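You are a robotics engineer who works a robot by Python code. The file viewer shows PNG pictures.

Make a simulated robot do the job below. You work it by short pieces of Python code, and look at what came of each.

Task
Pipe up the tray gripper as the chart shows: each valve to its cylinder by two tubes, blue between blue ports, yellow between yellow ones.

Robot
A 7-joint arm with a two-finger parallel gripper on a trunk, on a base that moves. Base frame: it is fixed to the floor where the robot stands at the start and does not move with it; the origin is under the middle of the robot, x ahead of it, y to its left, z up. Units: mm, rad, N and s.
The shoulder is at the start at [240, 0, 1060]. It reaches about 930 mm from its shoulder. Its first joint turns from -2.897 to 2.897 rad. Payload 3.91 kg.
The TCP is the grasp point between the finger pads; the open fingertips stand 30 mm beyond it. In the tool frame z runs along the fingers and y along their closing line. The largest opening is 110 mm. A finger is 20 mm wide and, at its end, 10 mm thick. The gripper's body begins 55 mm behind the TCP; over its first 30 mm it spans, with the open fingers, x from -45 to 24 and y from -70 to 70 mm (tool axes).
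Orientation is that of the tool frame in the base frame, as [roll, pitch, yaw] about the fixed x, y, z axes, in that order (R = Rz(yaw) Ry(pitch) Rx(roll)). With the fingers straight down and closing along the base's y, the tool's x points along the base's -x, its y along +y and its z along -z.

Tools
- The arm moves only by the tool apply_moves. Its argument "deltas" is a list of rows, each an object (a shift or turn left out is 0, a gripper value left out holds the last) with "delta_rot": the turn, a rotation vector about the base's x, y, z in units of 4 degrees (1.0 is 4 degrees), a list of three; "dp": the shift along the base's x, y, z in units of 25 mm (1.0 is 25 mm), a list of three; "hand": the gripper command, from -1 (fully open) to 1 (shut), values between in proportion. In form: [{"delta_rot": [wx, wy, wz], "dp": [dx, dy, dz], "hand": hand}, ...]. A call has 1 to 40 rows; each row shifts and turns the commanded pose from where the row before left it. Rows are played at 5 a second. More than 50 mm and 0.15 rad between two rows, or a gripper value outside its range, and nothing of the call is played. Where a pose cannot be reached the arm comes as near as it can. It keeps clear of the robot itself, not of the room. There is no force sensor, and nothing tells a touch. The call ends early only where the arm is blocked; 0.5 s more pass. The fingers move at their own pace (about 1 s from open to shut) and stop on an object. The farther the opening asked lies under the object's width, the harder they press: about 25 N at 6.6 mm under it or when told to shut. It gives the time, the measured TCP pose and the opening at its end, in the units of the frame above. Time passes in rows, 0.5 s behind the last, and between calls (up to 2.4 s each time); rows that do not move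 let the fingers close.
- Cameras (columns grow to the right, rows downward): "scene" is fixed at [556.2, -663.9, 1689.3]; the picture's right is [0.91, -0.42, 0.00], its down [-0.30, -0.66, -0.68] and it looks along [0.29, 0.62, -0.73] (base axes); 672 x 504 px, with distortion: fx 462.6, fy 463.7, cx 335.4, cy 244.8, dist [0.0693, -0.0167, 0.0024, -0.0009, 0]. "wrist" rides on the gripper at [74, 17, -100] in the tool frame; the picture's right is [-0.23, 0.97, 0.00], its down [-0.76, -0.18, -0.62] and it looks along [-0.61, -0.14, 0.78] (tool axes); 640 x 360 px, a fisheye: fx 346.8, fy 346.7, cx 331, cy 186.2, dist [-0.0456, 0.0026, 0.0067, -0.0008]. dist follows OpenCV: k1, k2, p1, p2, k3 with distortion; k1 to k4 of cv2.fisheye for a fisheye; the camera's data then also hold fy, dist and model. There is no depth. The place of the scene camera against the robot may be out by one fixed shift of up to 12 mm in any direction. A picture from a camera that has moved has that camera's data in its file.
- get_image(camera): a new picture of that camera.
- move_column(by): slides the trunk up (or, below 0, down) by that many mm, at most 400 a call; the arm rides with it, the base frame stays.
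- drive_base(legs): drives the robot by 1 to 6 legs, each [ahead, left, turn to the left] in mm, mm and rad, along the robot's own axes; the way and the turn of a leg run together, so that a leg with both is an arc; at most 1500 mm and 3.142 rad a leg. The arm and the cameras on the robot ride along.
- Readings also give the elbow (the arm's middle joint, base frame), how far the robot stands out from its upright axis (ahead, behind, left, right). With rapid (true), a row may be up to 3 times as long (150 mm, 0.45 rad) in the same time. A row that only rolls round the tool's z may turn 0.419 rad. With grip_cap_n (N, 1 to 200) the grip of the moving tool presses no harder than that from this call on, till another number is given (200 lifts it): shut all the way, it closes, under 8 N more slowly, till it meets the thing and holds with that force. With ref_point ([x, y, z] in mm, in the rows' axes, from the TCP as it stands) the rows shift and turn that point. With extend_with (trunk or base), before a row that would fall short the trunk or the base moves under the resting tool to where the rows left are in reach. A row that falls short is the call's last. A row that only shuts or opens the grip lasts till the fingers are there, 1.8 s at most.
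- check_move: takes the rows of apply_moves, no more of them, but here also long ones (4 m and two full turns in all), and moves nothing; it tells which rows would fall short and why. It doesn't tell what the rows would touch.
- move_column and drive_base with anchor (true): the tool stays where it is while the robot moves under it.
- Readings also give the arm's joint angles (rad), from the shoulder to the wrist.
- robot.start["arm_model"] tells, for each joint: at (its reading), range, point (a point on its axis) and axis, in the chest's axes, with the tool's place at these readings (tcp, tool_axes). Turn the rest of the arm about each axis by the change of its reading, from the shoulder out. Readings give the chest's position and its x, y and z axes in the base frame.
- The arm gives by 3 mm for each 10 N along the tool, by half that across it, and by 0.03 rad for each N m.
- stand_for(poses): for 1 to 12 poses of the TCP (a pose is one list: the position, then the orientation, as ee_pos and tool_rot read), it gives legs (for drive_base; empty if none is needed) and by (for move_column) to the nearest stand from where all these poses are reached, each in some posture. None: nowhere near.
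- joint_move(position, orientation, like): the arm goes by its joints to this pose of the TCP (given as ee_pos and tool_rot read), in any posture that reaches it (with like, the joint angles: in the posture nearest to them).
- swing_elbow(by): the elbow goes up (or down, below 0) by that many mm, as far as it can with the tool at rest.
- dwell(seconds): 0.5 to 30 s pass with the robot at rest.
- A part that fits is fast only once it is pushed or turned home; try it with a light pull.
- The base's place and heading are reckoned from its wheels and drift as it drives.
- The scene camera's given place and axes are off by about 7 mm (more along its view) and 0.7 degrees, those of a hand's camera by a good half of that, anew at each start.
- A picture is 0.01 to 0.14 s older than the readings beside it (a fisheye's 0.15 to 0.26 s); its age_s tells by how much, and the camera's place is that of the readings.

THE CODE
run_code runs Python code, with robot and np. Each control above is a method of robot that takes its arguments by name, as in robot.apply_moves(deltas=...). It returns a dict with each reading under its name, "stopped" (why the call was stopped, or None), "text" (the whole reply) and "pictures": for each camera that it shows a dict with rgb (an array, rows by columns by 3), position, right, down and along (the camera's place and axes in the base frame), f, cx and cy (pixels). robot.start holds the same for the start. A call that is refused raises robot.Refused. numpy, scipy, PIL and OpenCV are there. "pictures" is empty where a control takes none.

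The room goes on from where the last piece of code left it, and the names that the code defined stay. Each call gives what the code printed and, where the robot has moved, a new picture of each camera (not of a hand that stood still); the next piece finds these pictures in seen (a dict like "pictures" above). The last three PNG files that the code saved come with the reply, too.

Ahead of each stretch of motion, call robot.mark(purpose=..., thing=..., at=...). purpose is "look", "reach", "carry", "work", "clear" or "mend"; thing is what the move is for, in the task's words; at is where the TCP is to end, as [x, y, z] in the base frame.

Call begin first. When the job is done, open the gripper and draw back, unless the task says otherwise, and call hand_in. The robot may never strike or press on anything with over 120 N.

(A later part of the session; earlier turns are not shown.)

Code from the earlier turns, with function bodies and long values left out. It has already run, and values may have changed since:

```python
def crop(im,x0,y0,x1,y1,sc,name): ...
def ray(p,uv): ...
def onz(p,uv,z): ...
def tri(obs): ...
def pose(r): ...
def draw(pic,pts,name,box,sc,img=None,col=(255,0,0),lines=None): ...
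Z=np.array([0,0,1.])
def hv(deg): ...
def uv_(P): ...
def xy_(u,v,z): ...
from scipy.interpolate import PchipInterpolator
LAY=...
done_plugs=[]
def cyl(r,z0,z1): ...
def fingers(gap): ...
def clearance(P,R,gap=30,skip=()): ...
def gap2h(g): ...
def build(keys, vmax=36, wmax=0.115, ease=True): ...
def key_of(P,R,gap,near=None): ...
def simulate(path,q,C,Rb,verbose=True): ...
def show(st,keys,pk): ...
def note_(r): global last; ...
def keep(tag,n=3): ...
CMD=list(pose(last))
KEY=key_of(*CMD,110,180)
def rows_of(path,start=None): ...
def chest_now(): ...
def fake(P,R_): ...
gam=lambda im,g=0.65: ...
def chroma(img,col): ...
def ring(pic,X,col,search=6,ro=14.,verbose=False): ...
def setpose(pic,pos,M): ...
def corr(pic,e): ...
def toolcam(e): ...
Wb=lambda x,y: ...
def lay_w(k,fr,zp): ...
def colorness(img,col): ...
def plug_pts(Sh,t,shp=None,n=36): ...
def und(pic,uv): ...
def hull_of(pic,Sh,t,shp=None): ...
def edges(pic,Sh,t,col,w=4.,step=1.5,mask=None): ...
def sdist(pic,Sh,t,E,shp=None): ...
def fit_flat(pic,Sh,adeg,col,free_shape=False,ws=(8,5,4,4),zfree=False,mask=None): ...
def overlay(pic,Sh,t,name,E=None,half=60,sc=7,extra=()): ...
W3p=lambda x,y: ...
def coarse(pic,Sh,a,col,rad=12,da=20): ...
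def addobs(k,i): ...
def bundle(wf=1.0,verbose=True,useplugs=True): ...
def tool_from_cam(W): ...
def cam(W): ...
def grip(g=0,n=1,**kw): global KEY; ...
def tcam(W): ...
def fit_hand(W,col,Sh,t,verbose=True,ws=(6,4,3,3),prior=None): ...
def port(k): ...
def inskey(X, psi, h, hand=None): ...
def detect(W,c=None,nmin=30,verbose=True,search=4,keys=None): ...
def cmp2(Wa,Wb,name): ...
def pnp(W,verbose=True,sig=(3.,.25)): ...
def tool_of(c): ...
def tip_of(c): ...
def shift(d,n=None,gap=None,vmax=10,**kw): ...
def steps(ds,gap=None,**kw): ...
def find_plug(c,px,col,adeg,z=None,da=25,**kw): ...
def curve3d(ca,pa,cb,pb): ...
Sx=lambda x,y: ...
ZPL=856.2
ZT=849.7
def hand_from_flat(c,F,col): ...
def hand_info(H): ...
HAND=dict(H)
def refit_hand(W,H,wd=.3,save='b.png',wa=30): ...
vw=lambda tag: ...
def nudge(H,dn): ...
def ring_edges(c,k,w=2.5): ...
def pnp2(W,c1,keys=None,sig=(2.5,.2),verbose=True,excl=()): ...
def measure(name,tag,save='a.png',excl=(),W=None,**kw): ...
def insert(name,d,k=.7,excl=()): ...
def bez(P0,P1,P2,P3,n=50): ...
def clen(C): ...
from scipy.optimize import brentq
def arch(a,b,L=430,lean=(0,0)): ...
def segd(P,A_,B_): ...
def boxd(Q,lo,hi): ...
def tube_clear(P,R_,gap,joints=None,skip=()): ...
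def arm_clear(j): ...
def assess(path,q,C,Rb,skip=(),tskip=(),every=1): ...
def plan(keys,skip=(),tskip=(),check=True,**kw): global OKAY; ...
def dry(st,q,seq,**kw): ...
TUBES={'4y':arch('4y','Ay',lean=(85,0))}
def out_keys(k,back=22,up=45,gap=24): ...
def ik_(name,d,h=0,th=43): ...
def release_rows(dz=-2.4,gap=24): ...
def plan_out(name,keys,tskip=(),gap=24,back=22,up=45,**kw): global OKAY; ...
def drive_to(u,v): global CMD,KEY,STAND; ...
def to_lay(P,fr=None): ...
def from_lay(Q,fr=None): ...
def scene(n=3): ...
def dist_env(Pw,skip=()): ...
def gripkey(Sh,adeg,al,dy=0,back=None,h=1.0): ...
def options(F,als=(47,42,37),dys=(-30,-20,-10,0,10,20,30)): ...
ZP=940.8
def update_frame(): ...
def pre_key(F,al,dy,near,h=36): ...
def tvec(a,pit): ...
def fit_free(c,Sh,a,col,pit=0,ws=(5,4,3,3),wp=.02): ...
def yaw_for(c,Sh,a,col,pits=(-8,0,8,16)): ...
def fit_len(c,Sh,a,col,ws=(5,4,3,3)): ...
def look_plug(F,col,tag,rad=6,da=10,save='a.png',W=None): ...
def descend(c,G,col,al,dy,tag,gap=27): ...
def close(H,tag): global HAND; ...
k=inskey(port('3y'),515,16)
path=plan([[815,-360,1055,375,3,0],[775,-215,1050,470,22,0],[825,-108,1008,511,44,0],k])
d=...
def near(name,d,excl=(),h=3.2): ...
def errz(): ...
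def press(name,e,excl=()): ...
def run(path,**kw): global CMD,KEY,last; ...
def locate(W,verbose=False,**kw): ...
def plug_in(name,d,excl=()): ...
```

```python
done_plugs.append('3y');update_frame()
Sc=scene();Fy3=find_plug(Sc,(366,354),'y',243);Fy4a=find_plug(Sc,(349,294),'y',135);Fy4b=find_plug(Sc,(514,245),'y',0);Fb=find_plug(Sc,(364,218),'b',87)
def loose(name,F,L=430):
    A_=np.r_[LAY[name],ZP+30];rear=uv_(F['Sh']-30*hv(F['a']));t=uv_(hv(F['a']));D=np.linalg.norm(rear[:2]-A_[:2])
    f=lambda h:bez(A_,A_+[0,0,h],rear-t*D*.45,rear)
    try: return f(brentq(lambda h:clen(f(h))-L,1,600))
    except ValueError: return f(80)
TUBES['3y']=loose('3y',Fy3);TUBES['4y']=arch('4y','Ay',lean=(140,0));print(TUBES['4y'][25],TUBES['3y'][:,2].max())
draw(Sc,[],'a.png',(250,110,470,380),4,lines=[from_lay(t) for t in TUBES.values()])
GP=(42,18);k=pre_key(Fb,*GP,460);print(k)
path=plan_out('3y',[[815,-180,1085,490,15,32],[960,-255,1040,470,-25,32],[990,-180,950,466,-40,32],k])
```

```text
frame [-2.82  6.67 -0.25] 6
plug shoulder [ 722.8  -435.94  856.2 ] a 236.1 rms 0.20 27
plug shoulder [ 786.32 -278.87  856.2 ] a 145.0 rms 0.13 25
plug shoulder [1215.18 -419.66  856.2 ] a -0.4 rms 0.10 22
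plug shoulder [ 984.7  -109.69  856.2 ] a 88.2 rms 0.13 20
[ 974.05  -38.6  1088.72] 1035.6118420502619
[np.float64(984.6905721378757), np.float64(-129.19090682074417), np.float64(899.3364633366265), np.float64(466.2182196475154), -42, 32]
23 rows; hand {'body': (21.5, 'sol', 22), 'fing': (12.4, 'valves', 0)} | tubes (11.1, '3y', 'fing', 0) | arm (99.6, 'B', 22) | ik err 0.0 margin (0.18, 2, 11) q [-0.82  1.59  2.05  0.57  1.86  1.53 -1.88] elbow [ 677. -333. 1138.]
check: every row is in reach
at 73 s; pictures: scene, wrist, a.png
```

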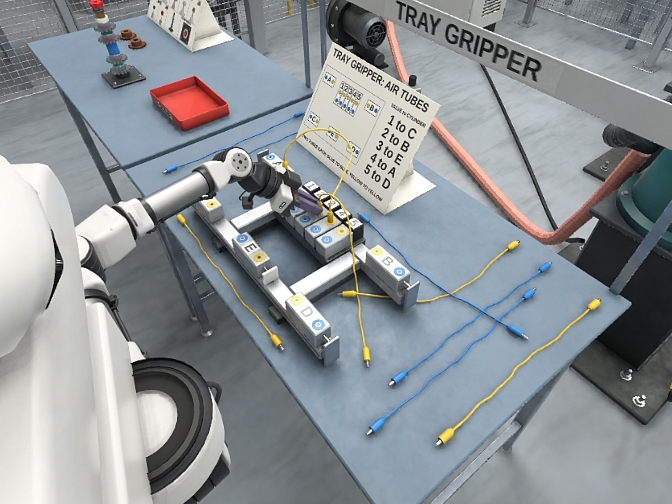

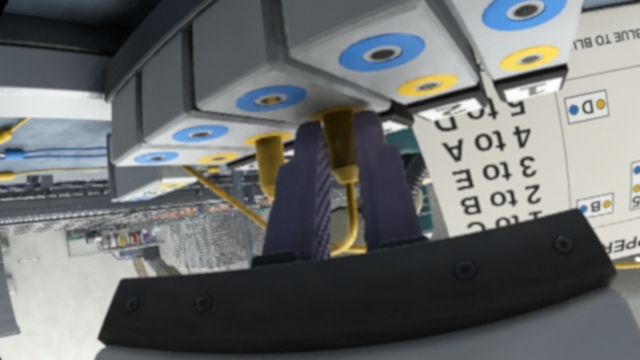

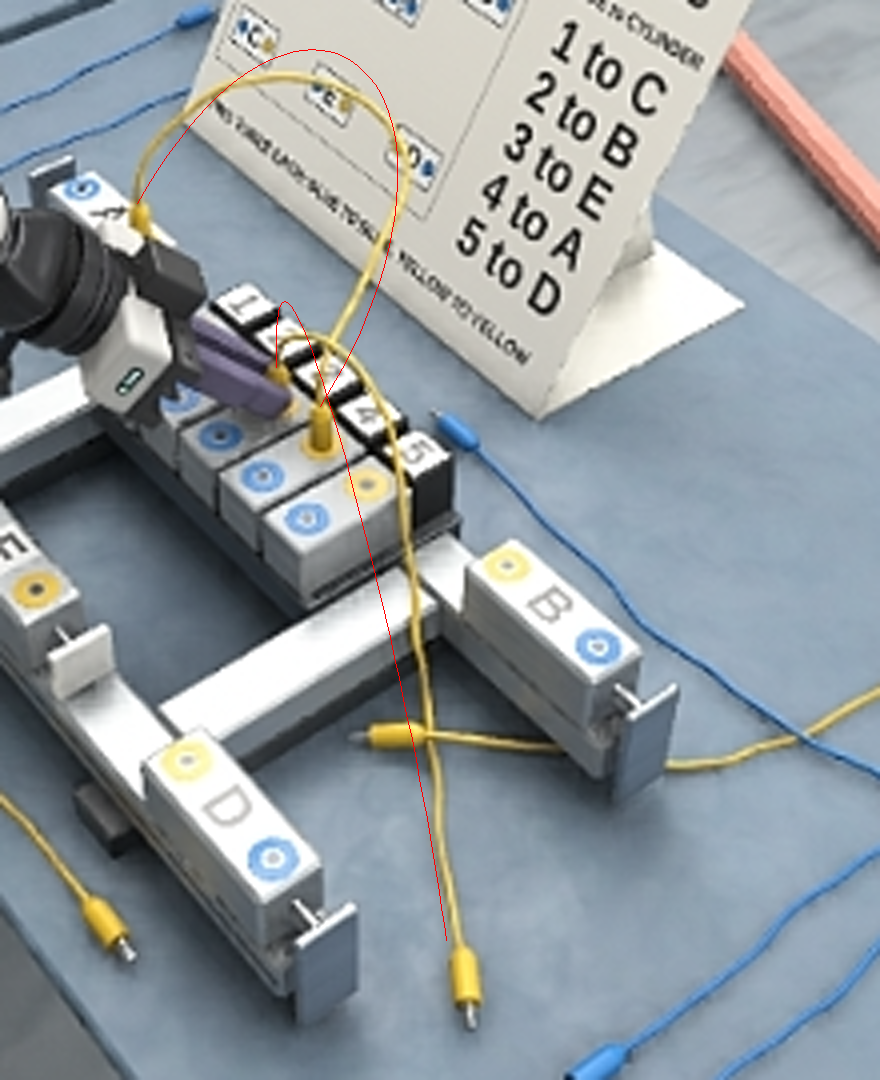

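```python
TUBES['3y']=bez(np.array([857,-111,971.]),np.array([880,-130,1100.]),np.array([860,-260,900.]),np.array([740,-411,856.]))
robot.mark(purpose='clear',thing='yellow tube end in valve 3',at=[float(x) for x in xy_(815,-180,1100)])
path=plan_out('3y',[[812,-190,1090,490,15,32],[965,-262,1030,470,-28,32]])
if OKAY: run(path);W=keep('way4');Sc=scene();draw(Sc,[],'a.png',(250,110,470,380),4,lines=[from_lay(t) for t in TUBES.values()]);draw(cam(W),[],'b.png',(0,0,640,360),2,lines=[from_lay(t) for t in TUBES.values()])
```

```text
17 rows; hand {'fing': (12.9, 'valves', 0)} | tubes (10.9, '3y', 'fing', 0) | arm (128.4, 'E', 0) | ik err 0.0 margin (0.16, 2, 11) q [-0.94  1.89  1.9   1.02  1.53  1.74 -2.14] elbow [ 644. -308. 1250.]
check: every row is in reach
t 77.0 gap 31.4 err uvz [-0.8  -0.93 -1.42] elbow [ 646. -311. 1252.] q [-0.94  1.9   1.92  1.01  1.52  1.74 -2.14]
at 77 s; pictures: scene, wrist, a.png, b.png
```

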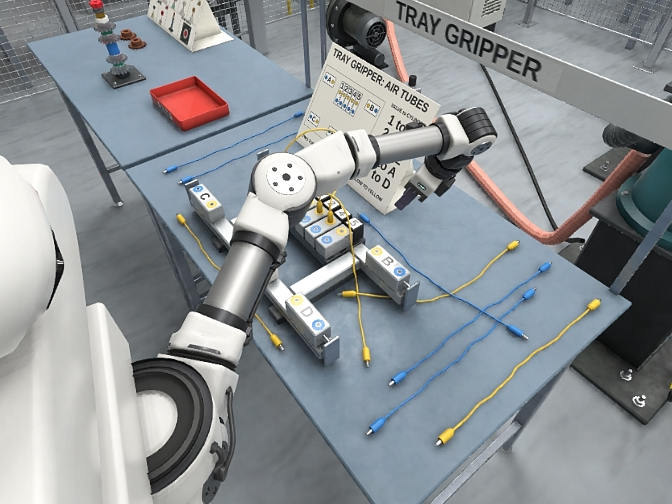

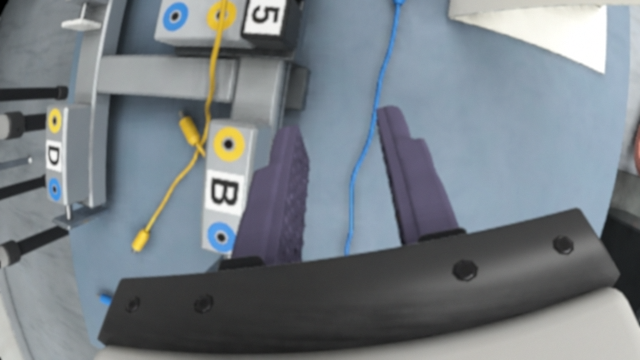

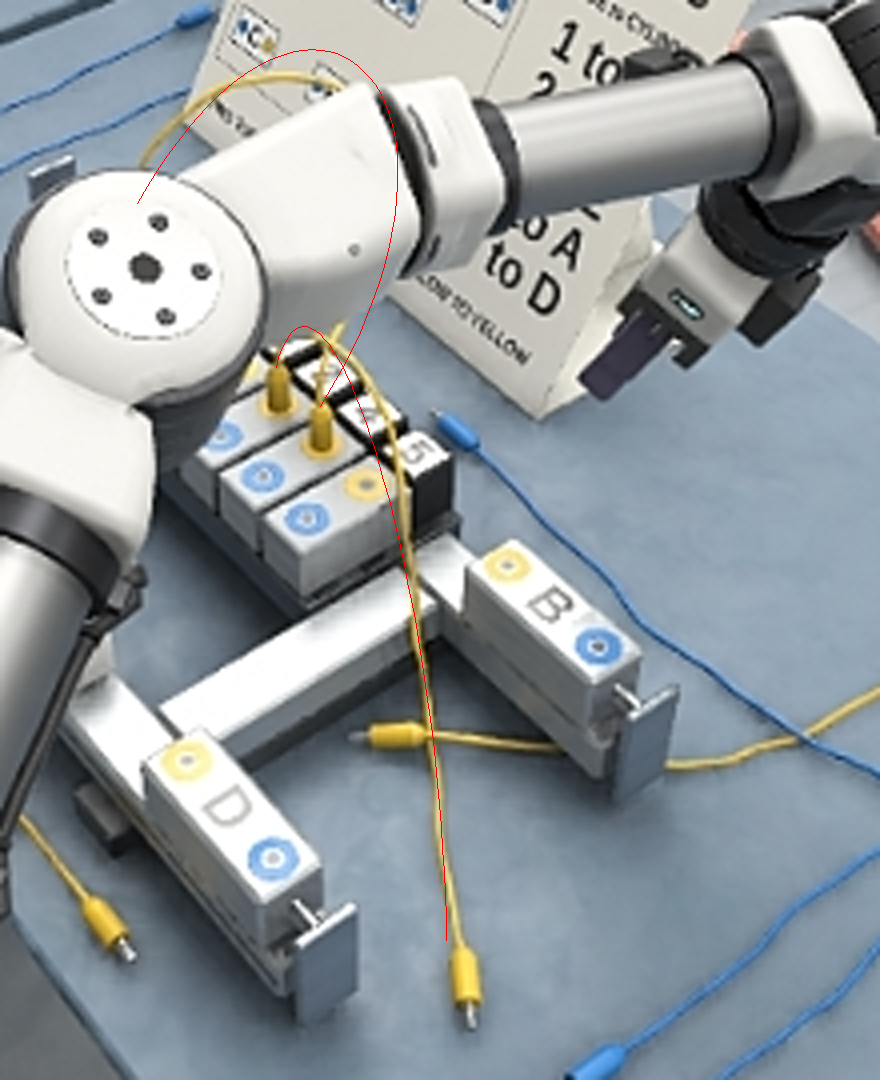

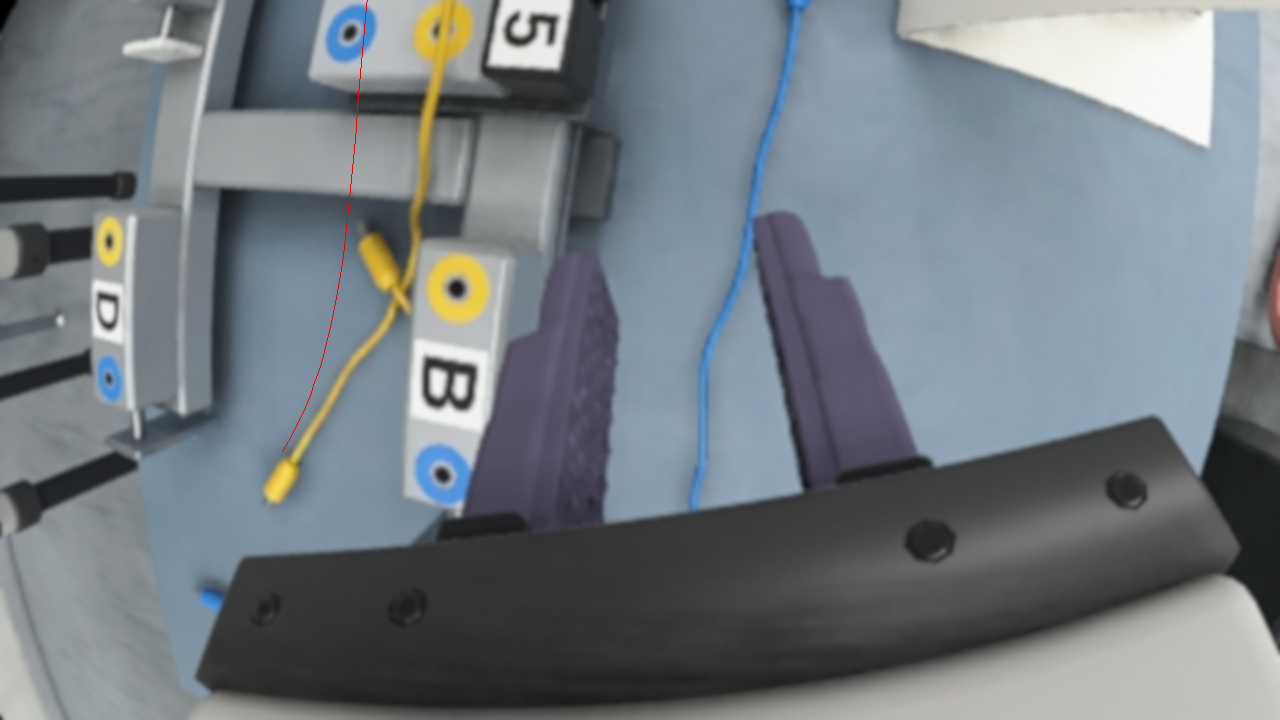

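```python
TUBES['3y']=bez(np.array([857,-111,971.]),np.array([890,-130,1090.]),np.array([890,-240,820.]),np.array([740,-411,856.]))
robot.mark(purpose='reach',thing='blue tube for valve 2 to cylinder B',at=[float(x) for x in xy_(985,-135,880)])
path=plan([[988,-185,955,467,-39,32],k])
if OKAY: run(path);W,c,G=look_plug(Fb,'b','pre4')
```

```text
7 rows; hand {'body': (21.5, 'sol', 6)} | tubes (46.9, '4y', 'cam', 6) | arm (99.6, 'B', 6) | ik err 0.0 margin (0.27, 6, 0) q [-0.82  1.59  2.05  0.57  1.86  1.53 -1.88] elbow [ 677. -332. 1138.]
check: every row is in reach
t 78.8 gap 31.4 err uvz [-0.12 -0.27  0.31] elbow [ 679. -337. 1146.] q [-0.81  1.61  2.14  0.56  1.76  1.5  -1.88]
plug shoulder [ 981.16 -105.81  852.57] a 89.9 rms 0.05 dr 0.06 141
hand key [ 985.35 -129.33  899.16  466.14  -41.79   32.  ] cmd [ 984.69 -129.19  899.34  466.22  -42.     32.  ]
at 79 s; pictures: scene, wrist, a.png
```

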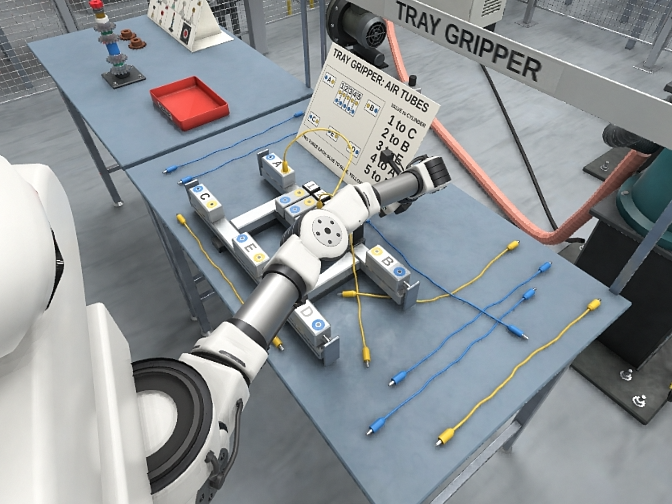

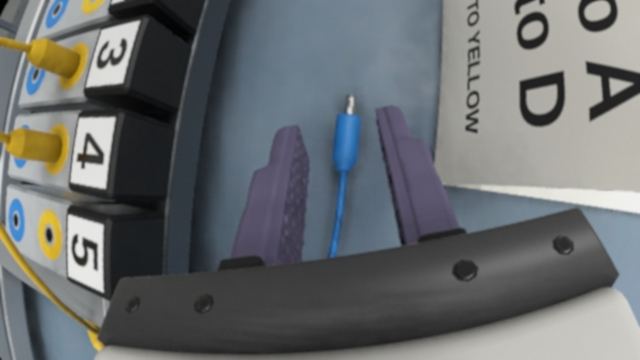

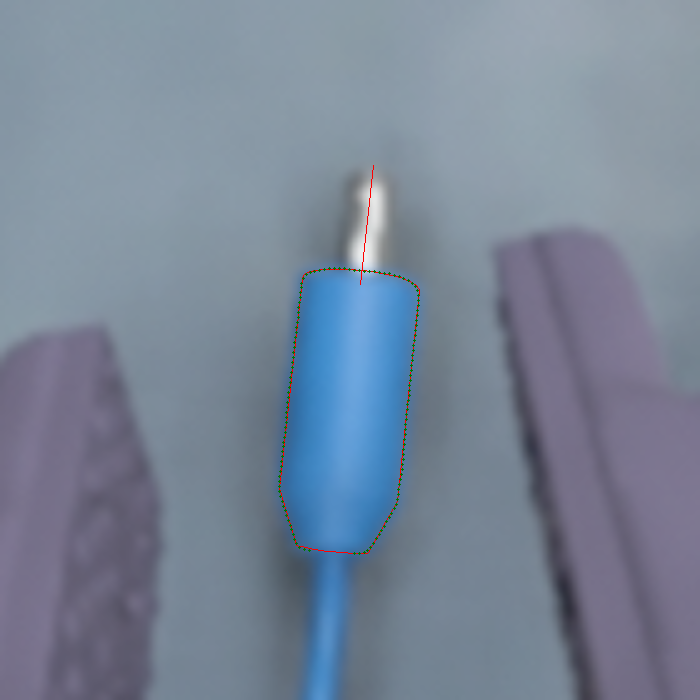

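```python
print('solenoid back top',[to_lay(onz(c,q,ZP+3)).round(1) for q in[(121,112),(114,198),(106,208),(107,295)]],'chart foot',[to_lay(onz(c,q,ZT+1)).round(1) for q in[(443,20),(440,120),(438,182)]])
def descend(c,G,col,al,dy,tag,gap=27,z=None):
    z=z or .25*G['Sh'][2]+.75*ZPL;G=fit_flat(c,np.r_[G['Sh'][:2],z],G['a'],col,ws=(4,3))
    k=gripkey(G['Sh'],G['a'],al,dy,h=.8);ps=G['a']-13.3+dy;ps+=360*np.round((KEY[3]-ps)/360)
    e=np.array(key_of(*tool_of(c),0,KEY[3])[:3])-KEY[:3];k=k-.4*e;b=-hv(ps)*1.5
    path=plan([[k[0]+b[0],k[1]+b[1],k[2]+15,ps,-al,gap+1],[*k,ps,-al,gap]],vmax=14,check=False);run(path)
    W,c,G=look_plug(G,col,tag,rad=3);H=hand_from_flat(c,G,col);hand_info(H);return W,c,G,H
G['Sh'][2]=855.5;options(G,als=(42,),dys=(14,16,18,20,22,24))
```

```text
solenoid back top [array([[ 910.1, -134.3,  943.8]]), array([[ 912.9, -166.5,  943.8]]), array([[ 908.6, -170.8,  943.8]]), array([[ 909.8, -205.2,  943.8]])] chart foot [array([[1035.5,  -42.5,  850.7]]), array([[1034.9, -107.9,  850.7]]), array([[1036.4, -142.4,  850.7]])]
42 14:body/sol 8 | 16:body/sol 9 | 18:body/sol 11 | 20:body/chart 12 | 22:body/chart 10 | 24:body/chart 7
at 79 s; pictures: none, as the robot has not moved
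```

```python
W,c,G,H=descend(c,G,'b',42,17,'at4',z=855.8)
```

```text
5 rows; hand {'body': (10.5, 'sol', 3), 'fing': (0.5, 'table', 4)} | tubes (44.6, '4y', 'cam', 1) | arm (67.3, 'B', 4) | ik err 0.0 margin (0.44, 3, 0) q [-0.8   1.52  2.06  0.48  1.88  1.49 -1.88] elbow [ 680. -342. 1112.]
t 80.1 gap 27.8 err uvz [-2.5  -1.33 -0.16] elbow [ 681. -344. 1118.] q [-0.79  1.54  2.16  0.49  1.78  1.46 -1.89]
plug shoulder [ 981.87 -109.22  856.96] a 90.2 rms 0.13 dr 0.02 183
hand key [ 980.44 -122.88  862.9   467.03  -41.93   27.  ] cmd [ 980.64 -122.08  862.81  466.9   -42.     27.  ]
Sh [ 5.97  0.   35.35] alpha 41.93 | far corner: 15.5 behind, 6.7 past axis | near corner 0.6 behind
at 80 s; pictures: scene, wrist, a.png
```

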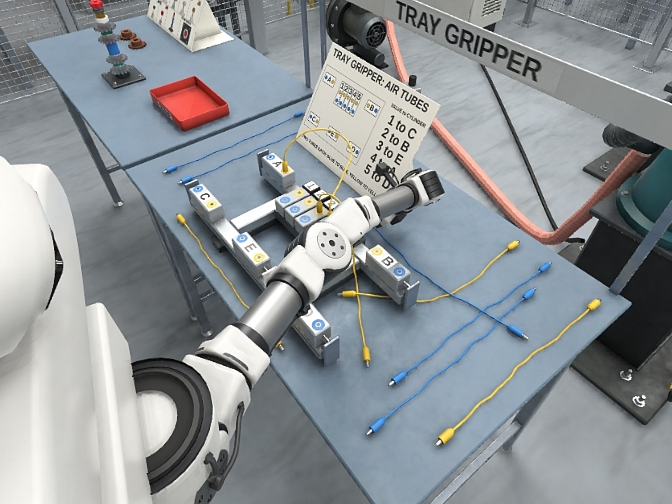

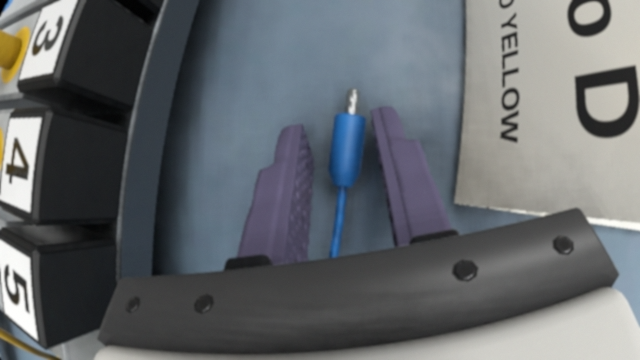

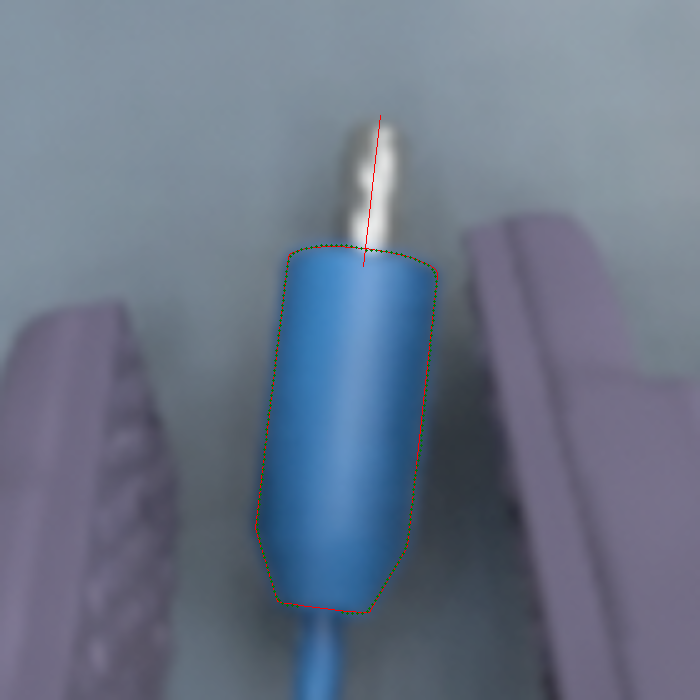

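```python
def close(H,tag,want=2.4,dz=None):
    global HAND
    t=H['t'];n=np.array([t[2],0,-t[0]]);near_=-(np.array([10,0,30.])-H['Sh'])@t;past=-(np.array([-10,0,30.])-H['Sh'])@n
    b=want-near_ if (near_<1.5 or near_>5) else 0;dz=dz if dz is not None else (past-5.2 if past<3.8 else 0);H=dict(H)
    if b or dz:
        print('adjust back %.1f up %.1f'%(b,dz));d=-hv(KEY[3])*b+dz*Z;steps([[*d,KEY[5]],[0,0,0,0]]);H['Sh']=H['Sh']+b*t-dz*n
    else: grip(0)
    W=keep(tag);nudge(H,.9)
    Sh,t=refit_hand(W,H,save='b.png');H2=dict(H,Sh=Sh,t=t);dn=(Sh-H['Sh'])@n
    nudge(H2,-dn+.6*(dn-.2));H2['W']=W;H2['Sh'][1]=.5*H2['Sh'][1];HAND=H2;hand_info(HAND);print('t',HAND['t'])
close(H,'grip4',want=2.0)
```

```text
adjust back 1.4 up 0.0
t 80.9 gap 12.6 err uvz [-0.21 -1.12 -1.26] elbow [ 681. -344. 1118.] q [-0.79  1.54  2.16  0.5   1.78  1.47 -1.89]
slide 1.08 lateral -0.11 toward camera -0.03 yaw 1.0 tilt -0.0 rms 0.13 n 119
Sh [ 8.34  0.11 36.46] alpha 41.93 | far corner: 18.0 behind, 7.4 past axis | near corner 3.1 behind
t [0.74 0.02 0.67]
at 81 s; pictures: scene, wrist, b.png
```

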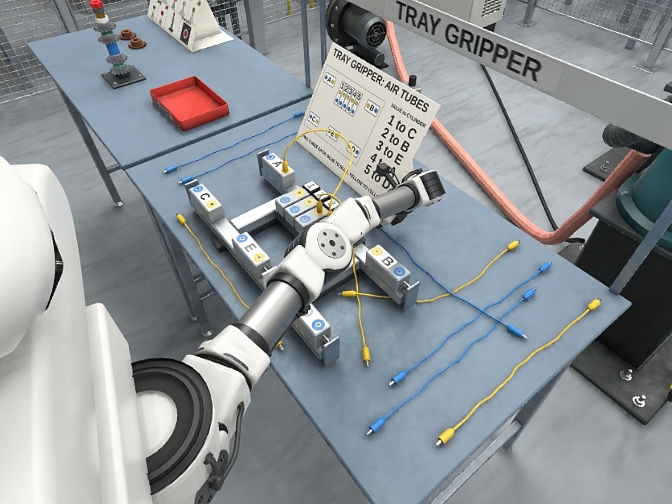

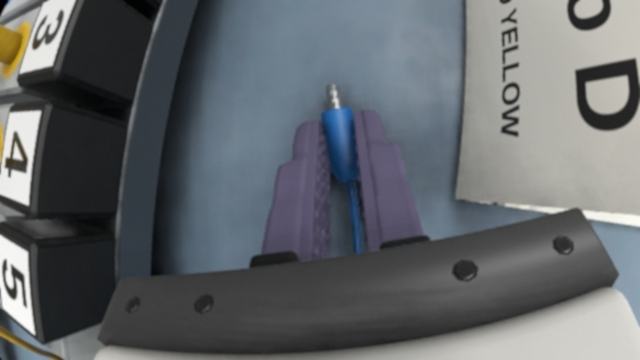

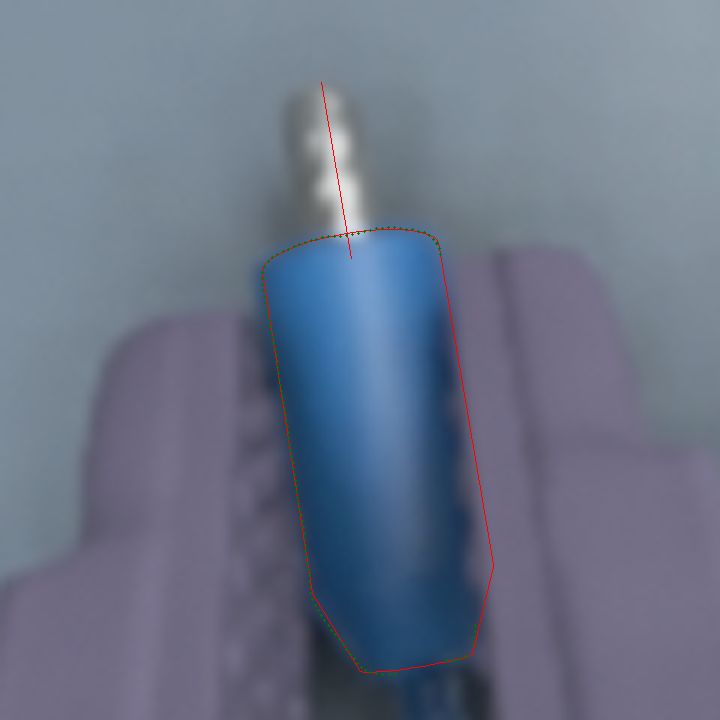

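```python
k=inskey(port('Bb'),475,16);print(k)
robot.mark(purpose='carry',thing='blue tube end to blue port of cylinder B',at=[float(x) for x in port('Bb')+[0,0,30]])
path=plan([[982,-135,905,467,-41,0],[975,-225,995,468,-22,0],[910,-335,1025,473,28,0],k])
if OKAY: run(path);W,c,d=measure('Bb','pre_Bb')
```

```text
[873.5637827888074, -352.2209508523304, 986.6639961137914, 475, 48.07064702028292, 0]
18 rows; hand {'body': (12.8, 'sol', 0), 'fing': (15.7, 'table', 0)} | tubes (37.8, '4y', 'cam', 17) | arm (82.0, 'B', 0) | ik err 0.0 margin (0.33, 6, 5) q [-1.66  1.36  1.4   1.66  1.08  1.25 -2.16] elbow [ 447. -161. 1079.]
check: every row is in reach
t 85.0 gap 12.8 err uvz [-0.26 -0.59 -1.76] elbow [ 444. -159. 1105.] q [-1.67  1.44  1.48  1.66  0.99  1.18 -2.11]
pnp2 {'Bb': 64} shift [-0.63 -0.83 -0.16] rot [-0.1   0.    0.05] bias [0.18 0.22] med 0.06 sd [0.53 0.6  0.74]
tip - port [ 0.65 -1.82 14.06] (away from camera 1.93, sideways -0.18) axis deg [1.1  0.13]
at 85 s; pictures: scene, wrist, a.png
```

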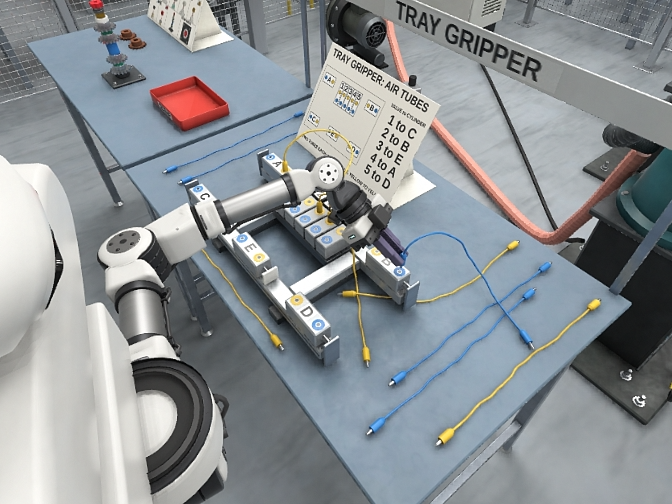

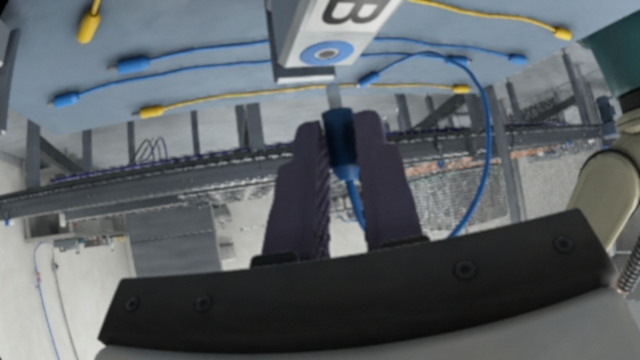

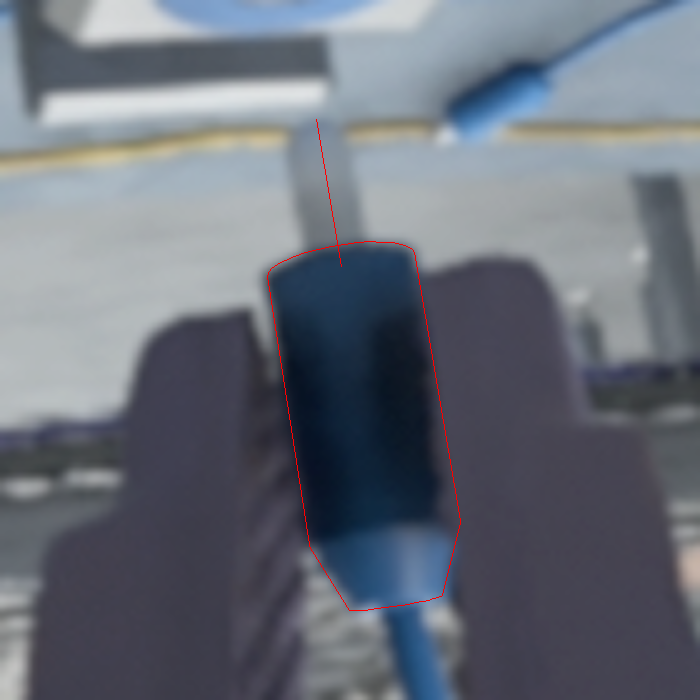

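```python
RB=np.array([.16,.18]);e=plug_in('Bb',d)
```

```text
t 86.1 gap 12.8 err uvz [-1.44  1.17  0.2 ] elbow [ 441. -158. 1100.] q [-1.67  1.43  1.5   1.66  1.    1.17 -2.1 ]
pnp2 {'Bb': 57} shift [-0.49 -0.73 -1.  ] rot [-0.1   0.01  0.19] bias [0.14 0.18] med 0.05 sd [0.53 0.59 0.77]
tip - port [ 0.49 -0.79  4.2 ] (away from camera 0.93, sideways 0.11) axis deg [1.16 0.25]
t 87.3 gap 12.8 err uvz [ 0.19 -1.34  0.5 ] elbow [ 441. -159. 1093.] q [-1.67  1.42  1.51  1.65  1.01  1.16 -2.09]
pnp2 {'By': 30, 'Bb': 49} shift [ 0.15 -0.74  0.57] rot [-0.05  0.05  0.04] bias [0.21 0.67] med 0.06 sd [0.28 0.46 0.27]
tip - port [ 0.56 -0.5  -5.36] (away from camera 0.69, sideways 0.30) axis deg [1.14 0.12]
t 88.5 gap 12.8 err uvz [-0.3  -0.81  5.78] elbow [ 438. -160. 1088.] q [-1.68  1.4   1.52  1.65  1.01  1.15 -2.07]
pnp2 {'By': 64} shift [ 1.84 -1.25 -1.91] rot [-0.02  0.01 -0.03] bias [0.16 0.18] med 0.08 sd [0.28 0.2  0.24]
tip - port [  1.51  -1.42 -14.28] (away from camera 1.93, sideways 0.77) axis deg [ 1.59 -0.57]
t 89.3 gap 12.8 err uvz [ 0.04 -1.1  -2.3 ] elbow [ 442. -157. 1090.] q [-1.68  1.41  1.52  1.65  1.01  1.16 -2.08]
pnp2 {'By': 64} shift [ 0.63 -2.07 -3.35] rot [-0.48  0.01  0.17] bias [0.16 0.17] med 0.07 sd [0.28 0.25 0.25]
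tip - port [  1.09  -1.34 -14.26] (away from camera 1.68, sideways 0.42) axis deg [ 1.38 -0.51]
HOLDS pull err -2.3
at 89 s; pictures: scene, wrist, a.png, b.png
```

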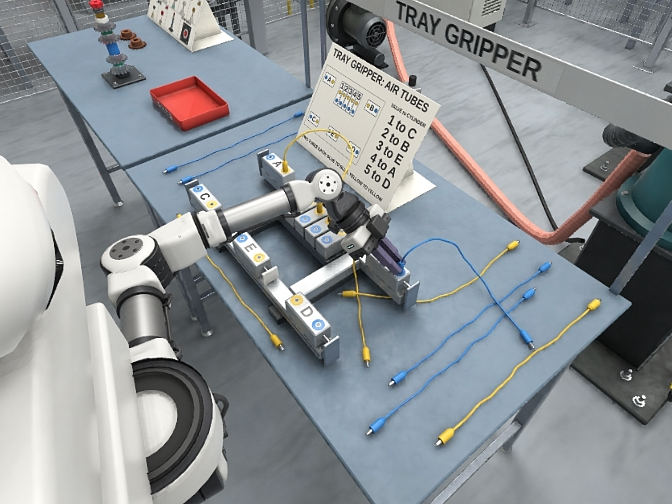

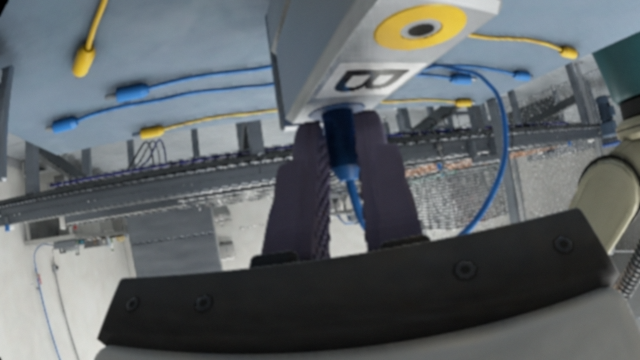

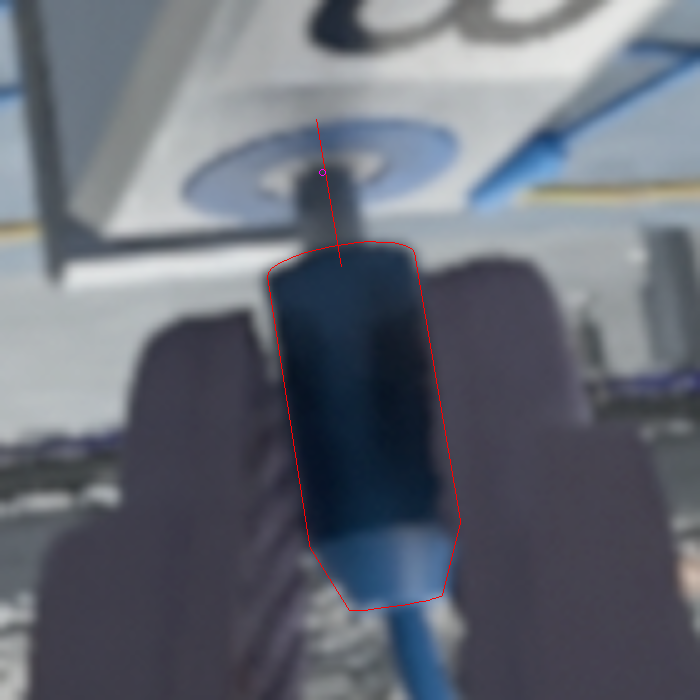

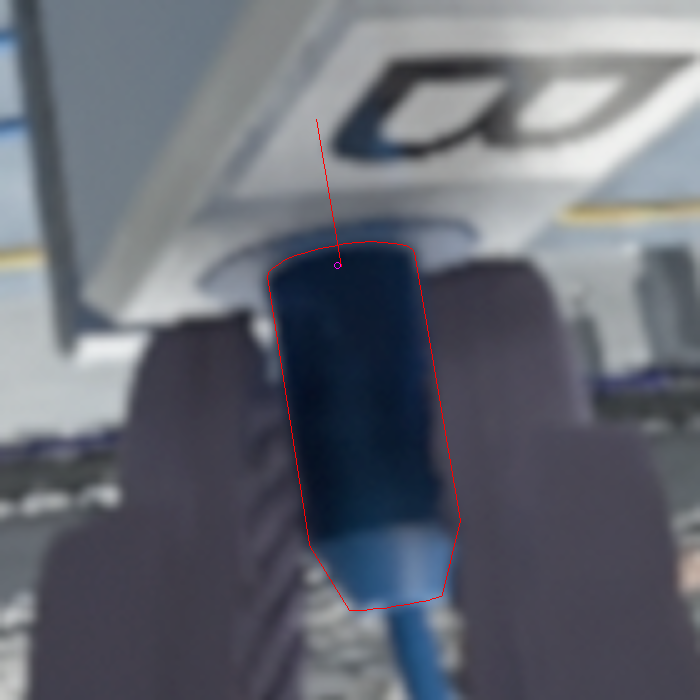

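```python
done_plugs.append('Bb');Sc=scene();cw=locate(vw('pull_Bb'))
Fb1=find_plug(Sc,(527,339),'b',245);F=find_plug(Sc,(594,304),'y',0)
crop(Sc['rgb'],380,210,620,400,5,'a.png')
def trace(ca,pa,cb,pb):
    pb=np.array(pb,float);L=np.r_[0,np.cumsum(np.linalg.norm(np.diff(pb,axis=0),axis=1))];ss=np.linspace(0,L[-1],400)
    Q=np.c_[np.interp(ss,L,pb[:,0]),np.interp(ss,L,pb[:,1])];Db=ray(cb,Q);base=cb['position']-ca['position']
    for uv in pa:
        d=ray(ca,uv);n=np.cross(d,base);e=Db@n;js=np.where(e[:-1]*e[1:]<=0)[0]
        print(np.round(uv),[to_lay(tri([(ca,uv),(cb,Q[j])])[0])[0].round().tolist() for j in js])
trace(cw,[(465,235),(490,200),(503,160),(503,120),(495,90),(478,68),(450,65)],Sc,[(402,262),(407,250),(420,241),(437,238),(455,243),(470,262),(484,288),(500,310),(520,331)])
```

```text
plug shoulder [1011.29 -606.13  856.2 ] a 249.6 rms 0.22 27
plug shoulder [1206.54 -634.43  856.2 ] a -0.3 rms 0.12 24
[465 235] [[951.0, -383.0, 1011.0], [956.0, -390.0, 1012.0]]
[490 200] [[966.0, -374.0, 994.0], [970.0, -377.0, 994.0]]
[503 160] [[961.0, -352.0, 974.0], [1006.0, -396.0, 971.0]]
[503 120] [[952.0, -338.0, 956.0], [1025.0, -404.0, 941.0]]
[495  90] [[944.0, -331.0, 943.0], [1041.0, -418.0, 912.0]]
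[478  68] [[934.0, -328.0, 934.0], [1049.0, -439.0, 883.0]]
[450  65] [[924.0, -334.0, 931.0], [1043.0, -470.0, 868.0]]
at 89 s; pictures: a.png
```

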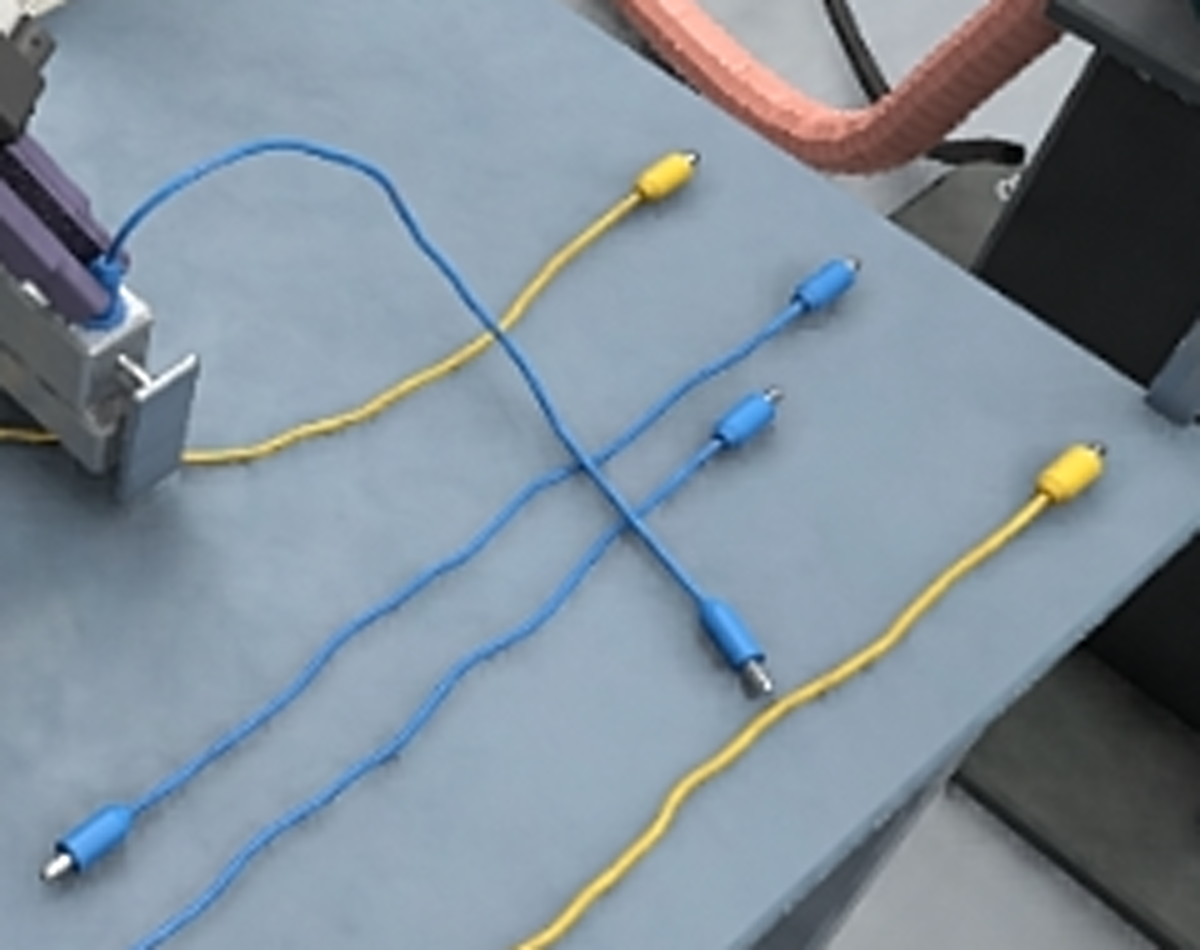

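```python
def poly(pts,n=50):
    P=np.array(pts,float);L=np.r_[0,np.cumsum(np.linalg.norm(np.diff(P,axis=0),axis=1))];return PchipInterpolator(L,P)(np.linspace(0,L[-1],n))
TUBES['Bb']=poly([[880,-363,971],[895,-368,1010],[950,-383,1015],[1006,-396,971],[1041,-418,912],[1045,-470,865],[1022,-575,856]])
GP=(48,0);k=pre_key(F,*GP,360);print(k)
robot.mark(purpose='reach',thing='yellow tube for valve 2 to cylinder B',at=[float(x) for x in xy_(1180,-635,880)])
path=plan_out('Bb',[[850,-420,1075,440,12,32],[1030,-590,1020,385,-28,32],[1165,-632,935,362,-46,32],k])
if OKAY: run(path);W,c,G=look_plug(F,'y','pre5',rad=10)
```

```text
[np.float64(1187.1082254546393), np.float64(-634.323945775788), np.float64(899.4844937046572), np.float64(359.6883081451066), -48, 32]
28 rows; hand {'cam': (20.7, 'p4y', 0), 'fing': (12.1, 'B', 0)} | tubes (15.7, 'Bb', 'fing', 0) | arm (110.3, 'p4y', 0) | ik err 0.0 margin (0.26, 2, 14) q [-0.49  1.52  1.79  0.9   2.17  0.77 -1.  ] elbow [ 715. -450. 1120.]
check: every row is in reach
t 96.8 gap 32.0 err uvz [ 1.24  0.73 -1.51] elbow [ 717. -454. 1130.] q [-0.47  1.56  1.9   0.89  2.09  0.73 -1.04]
plug shoulder [1205.47 -630.34  854.77] a 0.2 rms 0.06 dr 0.26 145
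hand key [1188.38 -635.33  897.63  359.98  -47.97   32.  ] cmd [1187.11 -634.32  899.48  359.69  -48.     32.  ]
at 97 s; pictures: scene, wrist, a.png
```

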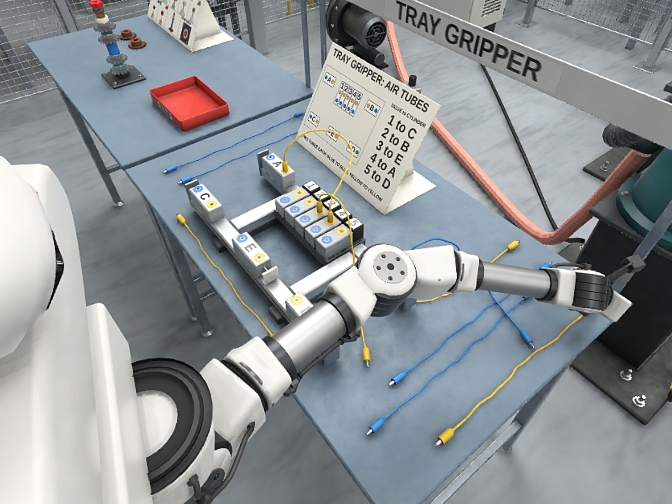

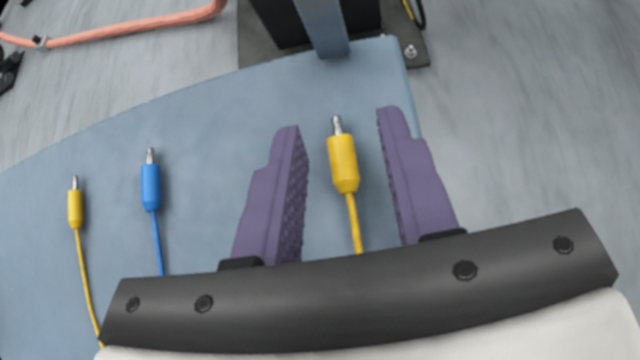

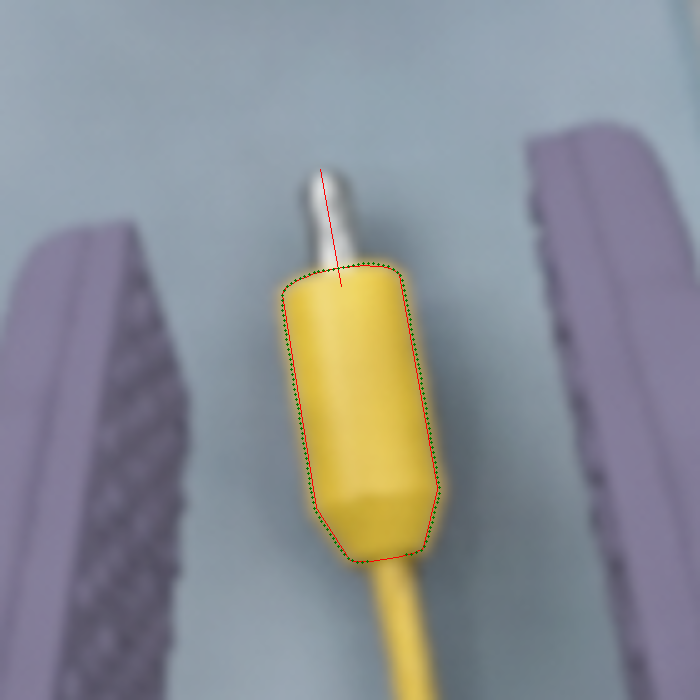

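```python
pp=[to_lay(onz(c,q,ZT))[0].round() for q in[(320,59),(349,55)]];print('post foot',pp)
if min(q[0] for q in pp)>1255:
    W,c,G,H=descend(c,G,'y',*GP,'at5',z=856.6);close(H,'grip5')
```

```text
post foot [array([1265., -631.,  850.]), array([1264., -649.,  850.])]
5 rows; hand {'conn': (32.8, 'table', 4), 'fing': (1.9, 'table', 4)} | tubes (72.6, 'Bb', 'conn', 4) | arm (113.7, 'D', 4) | ik err 0.0 margin (0.61, 2, 0) q [-0.46  1.49  1.87  0.84  2.15  0.7  -1.04] elbow [ 715. -460. 1109.]
t 98.8 gap 27.9 err uvz [-1.45 -0.01 -1.35] elbow [ 717. -462. 1113.] q [-0.46  1.51  1.91  0.84  2.13  0.68 -1.05]
plug shoulder [1204.63 -632.37  854.15] a -0.2 rms 0.07 dr 0.23 179
hand key [1189.33 -632.24  863.48  359.91  -47.89   27.  ] cmd [1189.03 -630.2   864.43  360.11  -48.     27.  ]
Sh [ 3.34  0.   39.61] alpha 47.89 | far corner: 16.1 behind, 3.5 past axis | near corner 2.7 behind
adjust back 0.0 up -1.7
t 99.9 gap 12.8 err uvz [-0.64 -1.34  0.3 ] elbow [ 717. -462. 1113.] q [-0.46  1.51  1.91  0.84  2.13  0.68 -1.06]
slide -1.07 lateral -0.36 toward camera 2.63 yaw 0.2 tilt -0.0 rms 0.15 n 113
Sh [ 5.67 -0.15 36.07] alpha 47.89 | far corner: 15.0 behind, 7.6 past axis | near corner 1.6 behind
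t [0.67 0.   0.74]
at 100 s; pictures: scene, wrist, a.png, b.png
```

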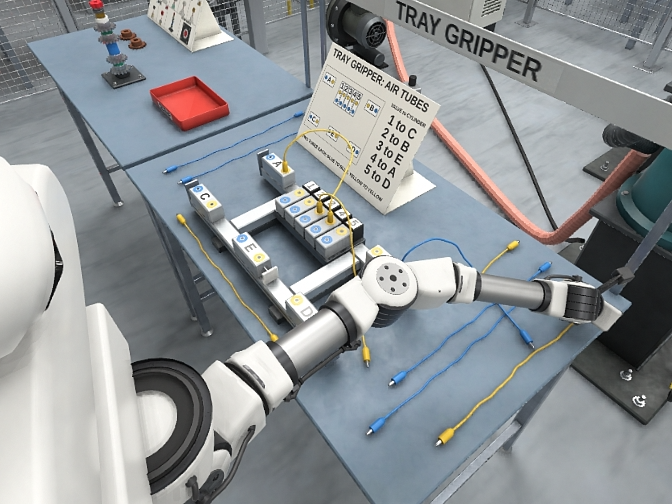

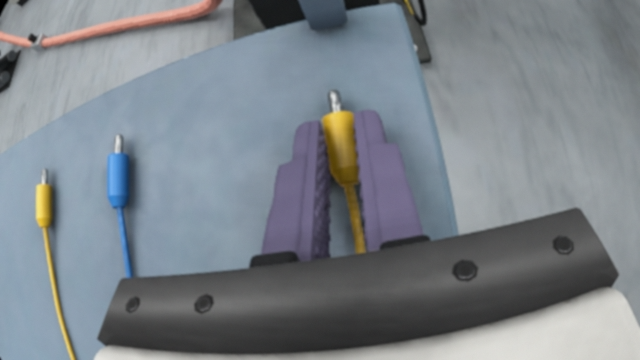

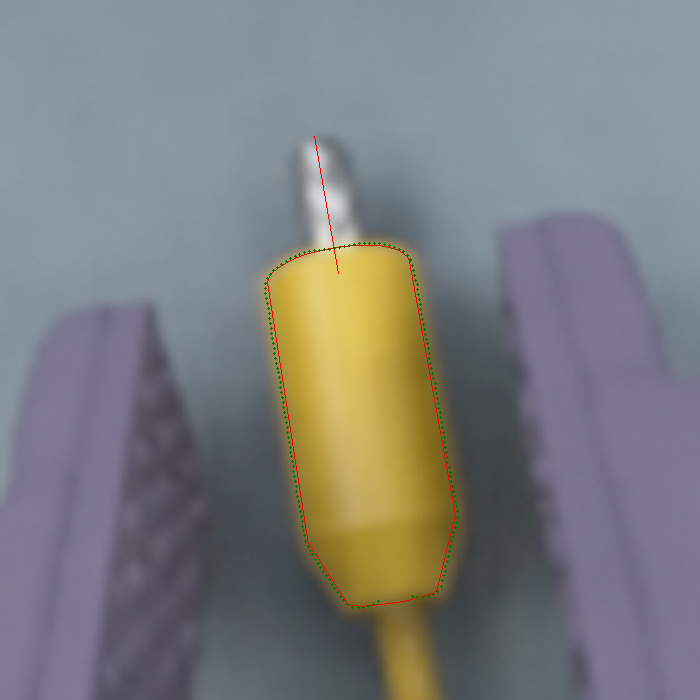

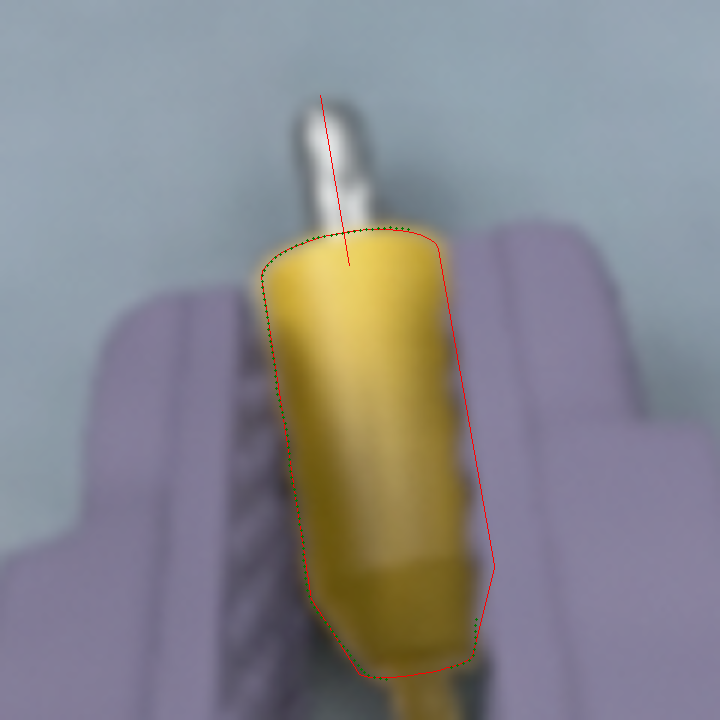

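```python
nudge(HAND,-.3)
k=inskey(port('By'),503,16);print(k)
robot.mark(purpose='carry',thing='yellow tube end to yellow port of cylinder B',at=[float(x) for x in port('By')+[0,0,30]])
path=plan([[1183,-629,900,361,-47,0],[1095,-560,1040,385,-25,0],[960,-430,1105,440,3,0],[862,-305,1060,492,32,0],k])
if OKAY: run(path);W,c,d=measure('By','pre_By');Sc=scene();crop(Sc['rgb'],280,180,560,460,4,'b.png')
```

```text
[872.0388359130824, -281.36107051588743, 985.0348705102649, 503, 42.108304637287326, 0]
30 rows; hand {'fing': (15.8, 'table', 0)} | tubes (45.2, '4y', 'body', 29) | arm (123.8, 'D', 0) | ik err 0.0 margin (0.23, 6, 15) q [-1.81  1.48  1.48  1.8   1.3   1.01 -2.63] elbow [ 393. -147. 1118.]
check: every row is in reach
t 106.3 gap 12.8 err uvz [-1.13 -0.99 -1.46] elbow [ 392. -147. 1133.] q [-1.82  1.54  1.53  1.8   1.25  0.96 -2.62]
pnp2 {'By': 64} shift [ 0.18 -0.08  3.2 ] rot [-0.15  0.02  0.01] bias [0.16 0.15] med 0.05 sd [0.54 0.75 0.79]
tip - port [-0.66 -2.74 16.56] (away from camera 1.12, sideways -2.59) axis deg [ 0.24 -0.21]
at 106 s; pictures: scene, wrist, a.png, b.png
```

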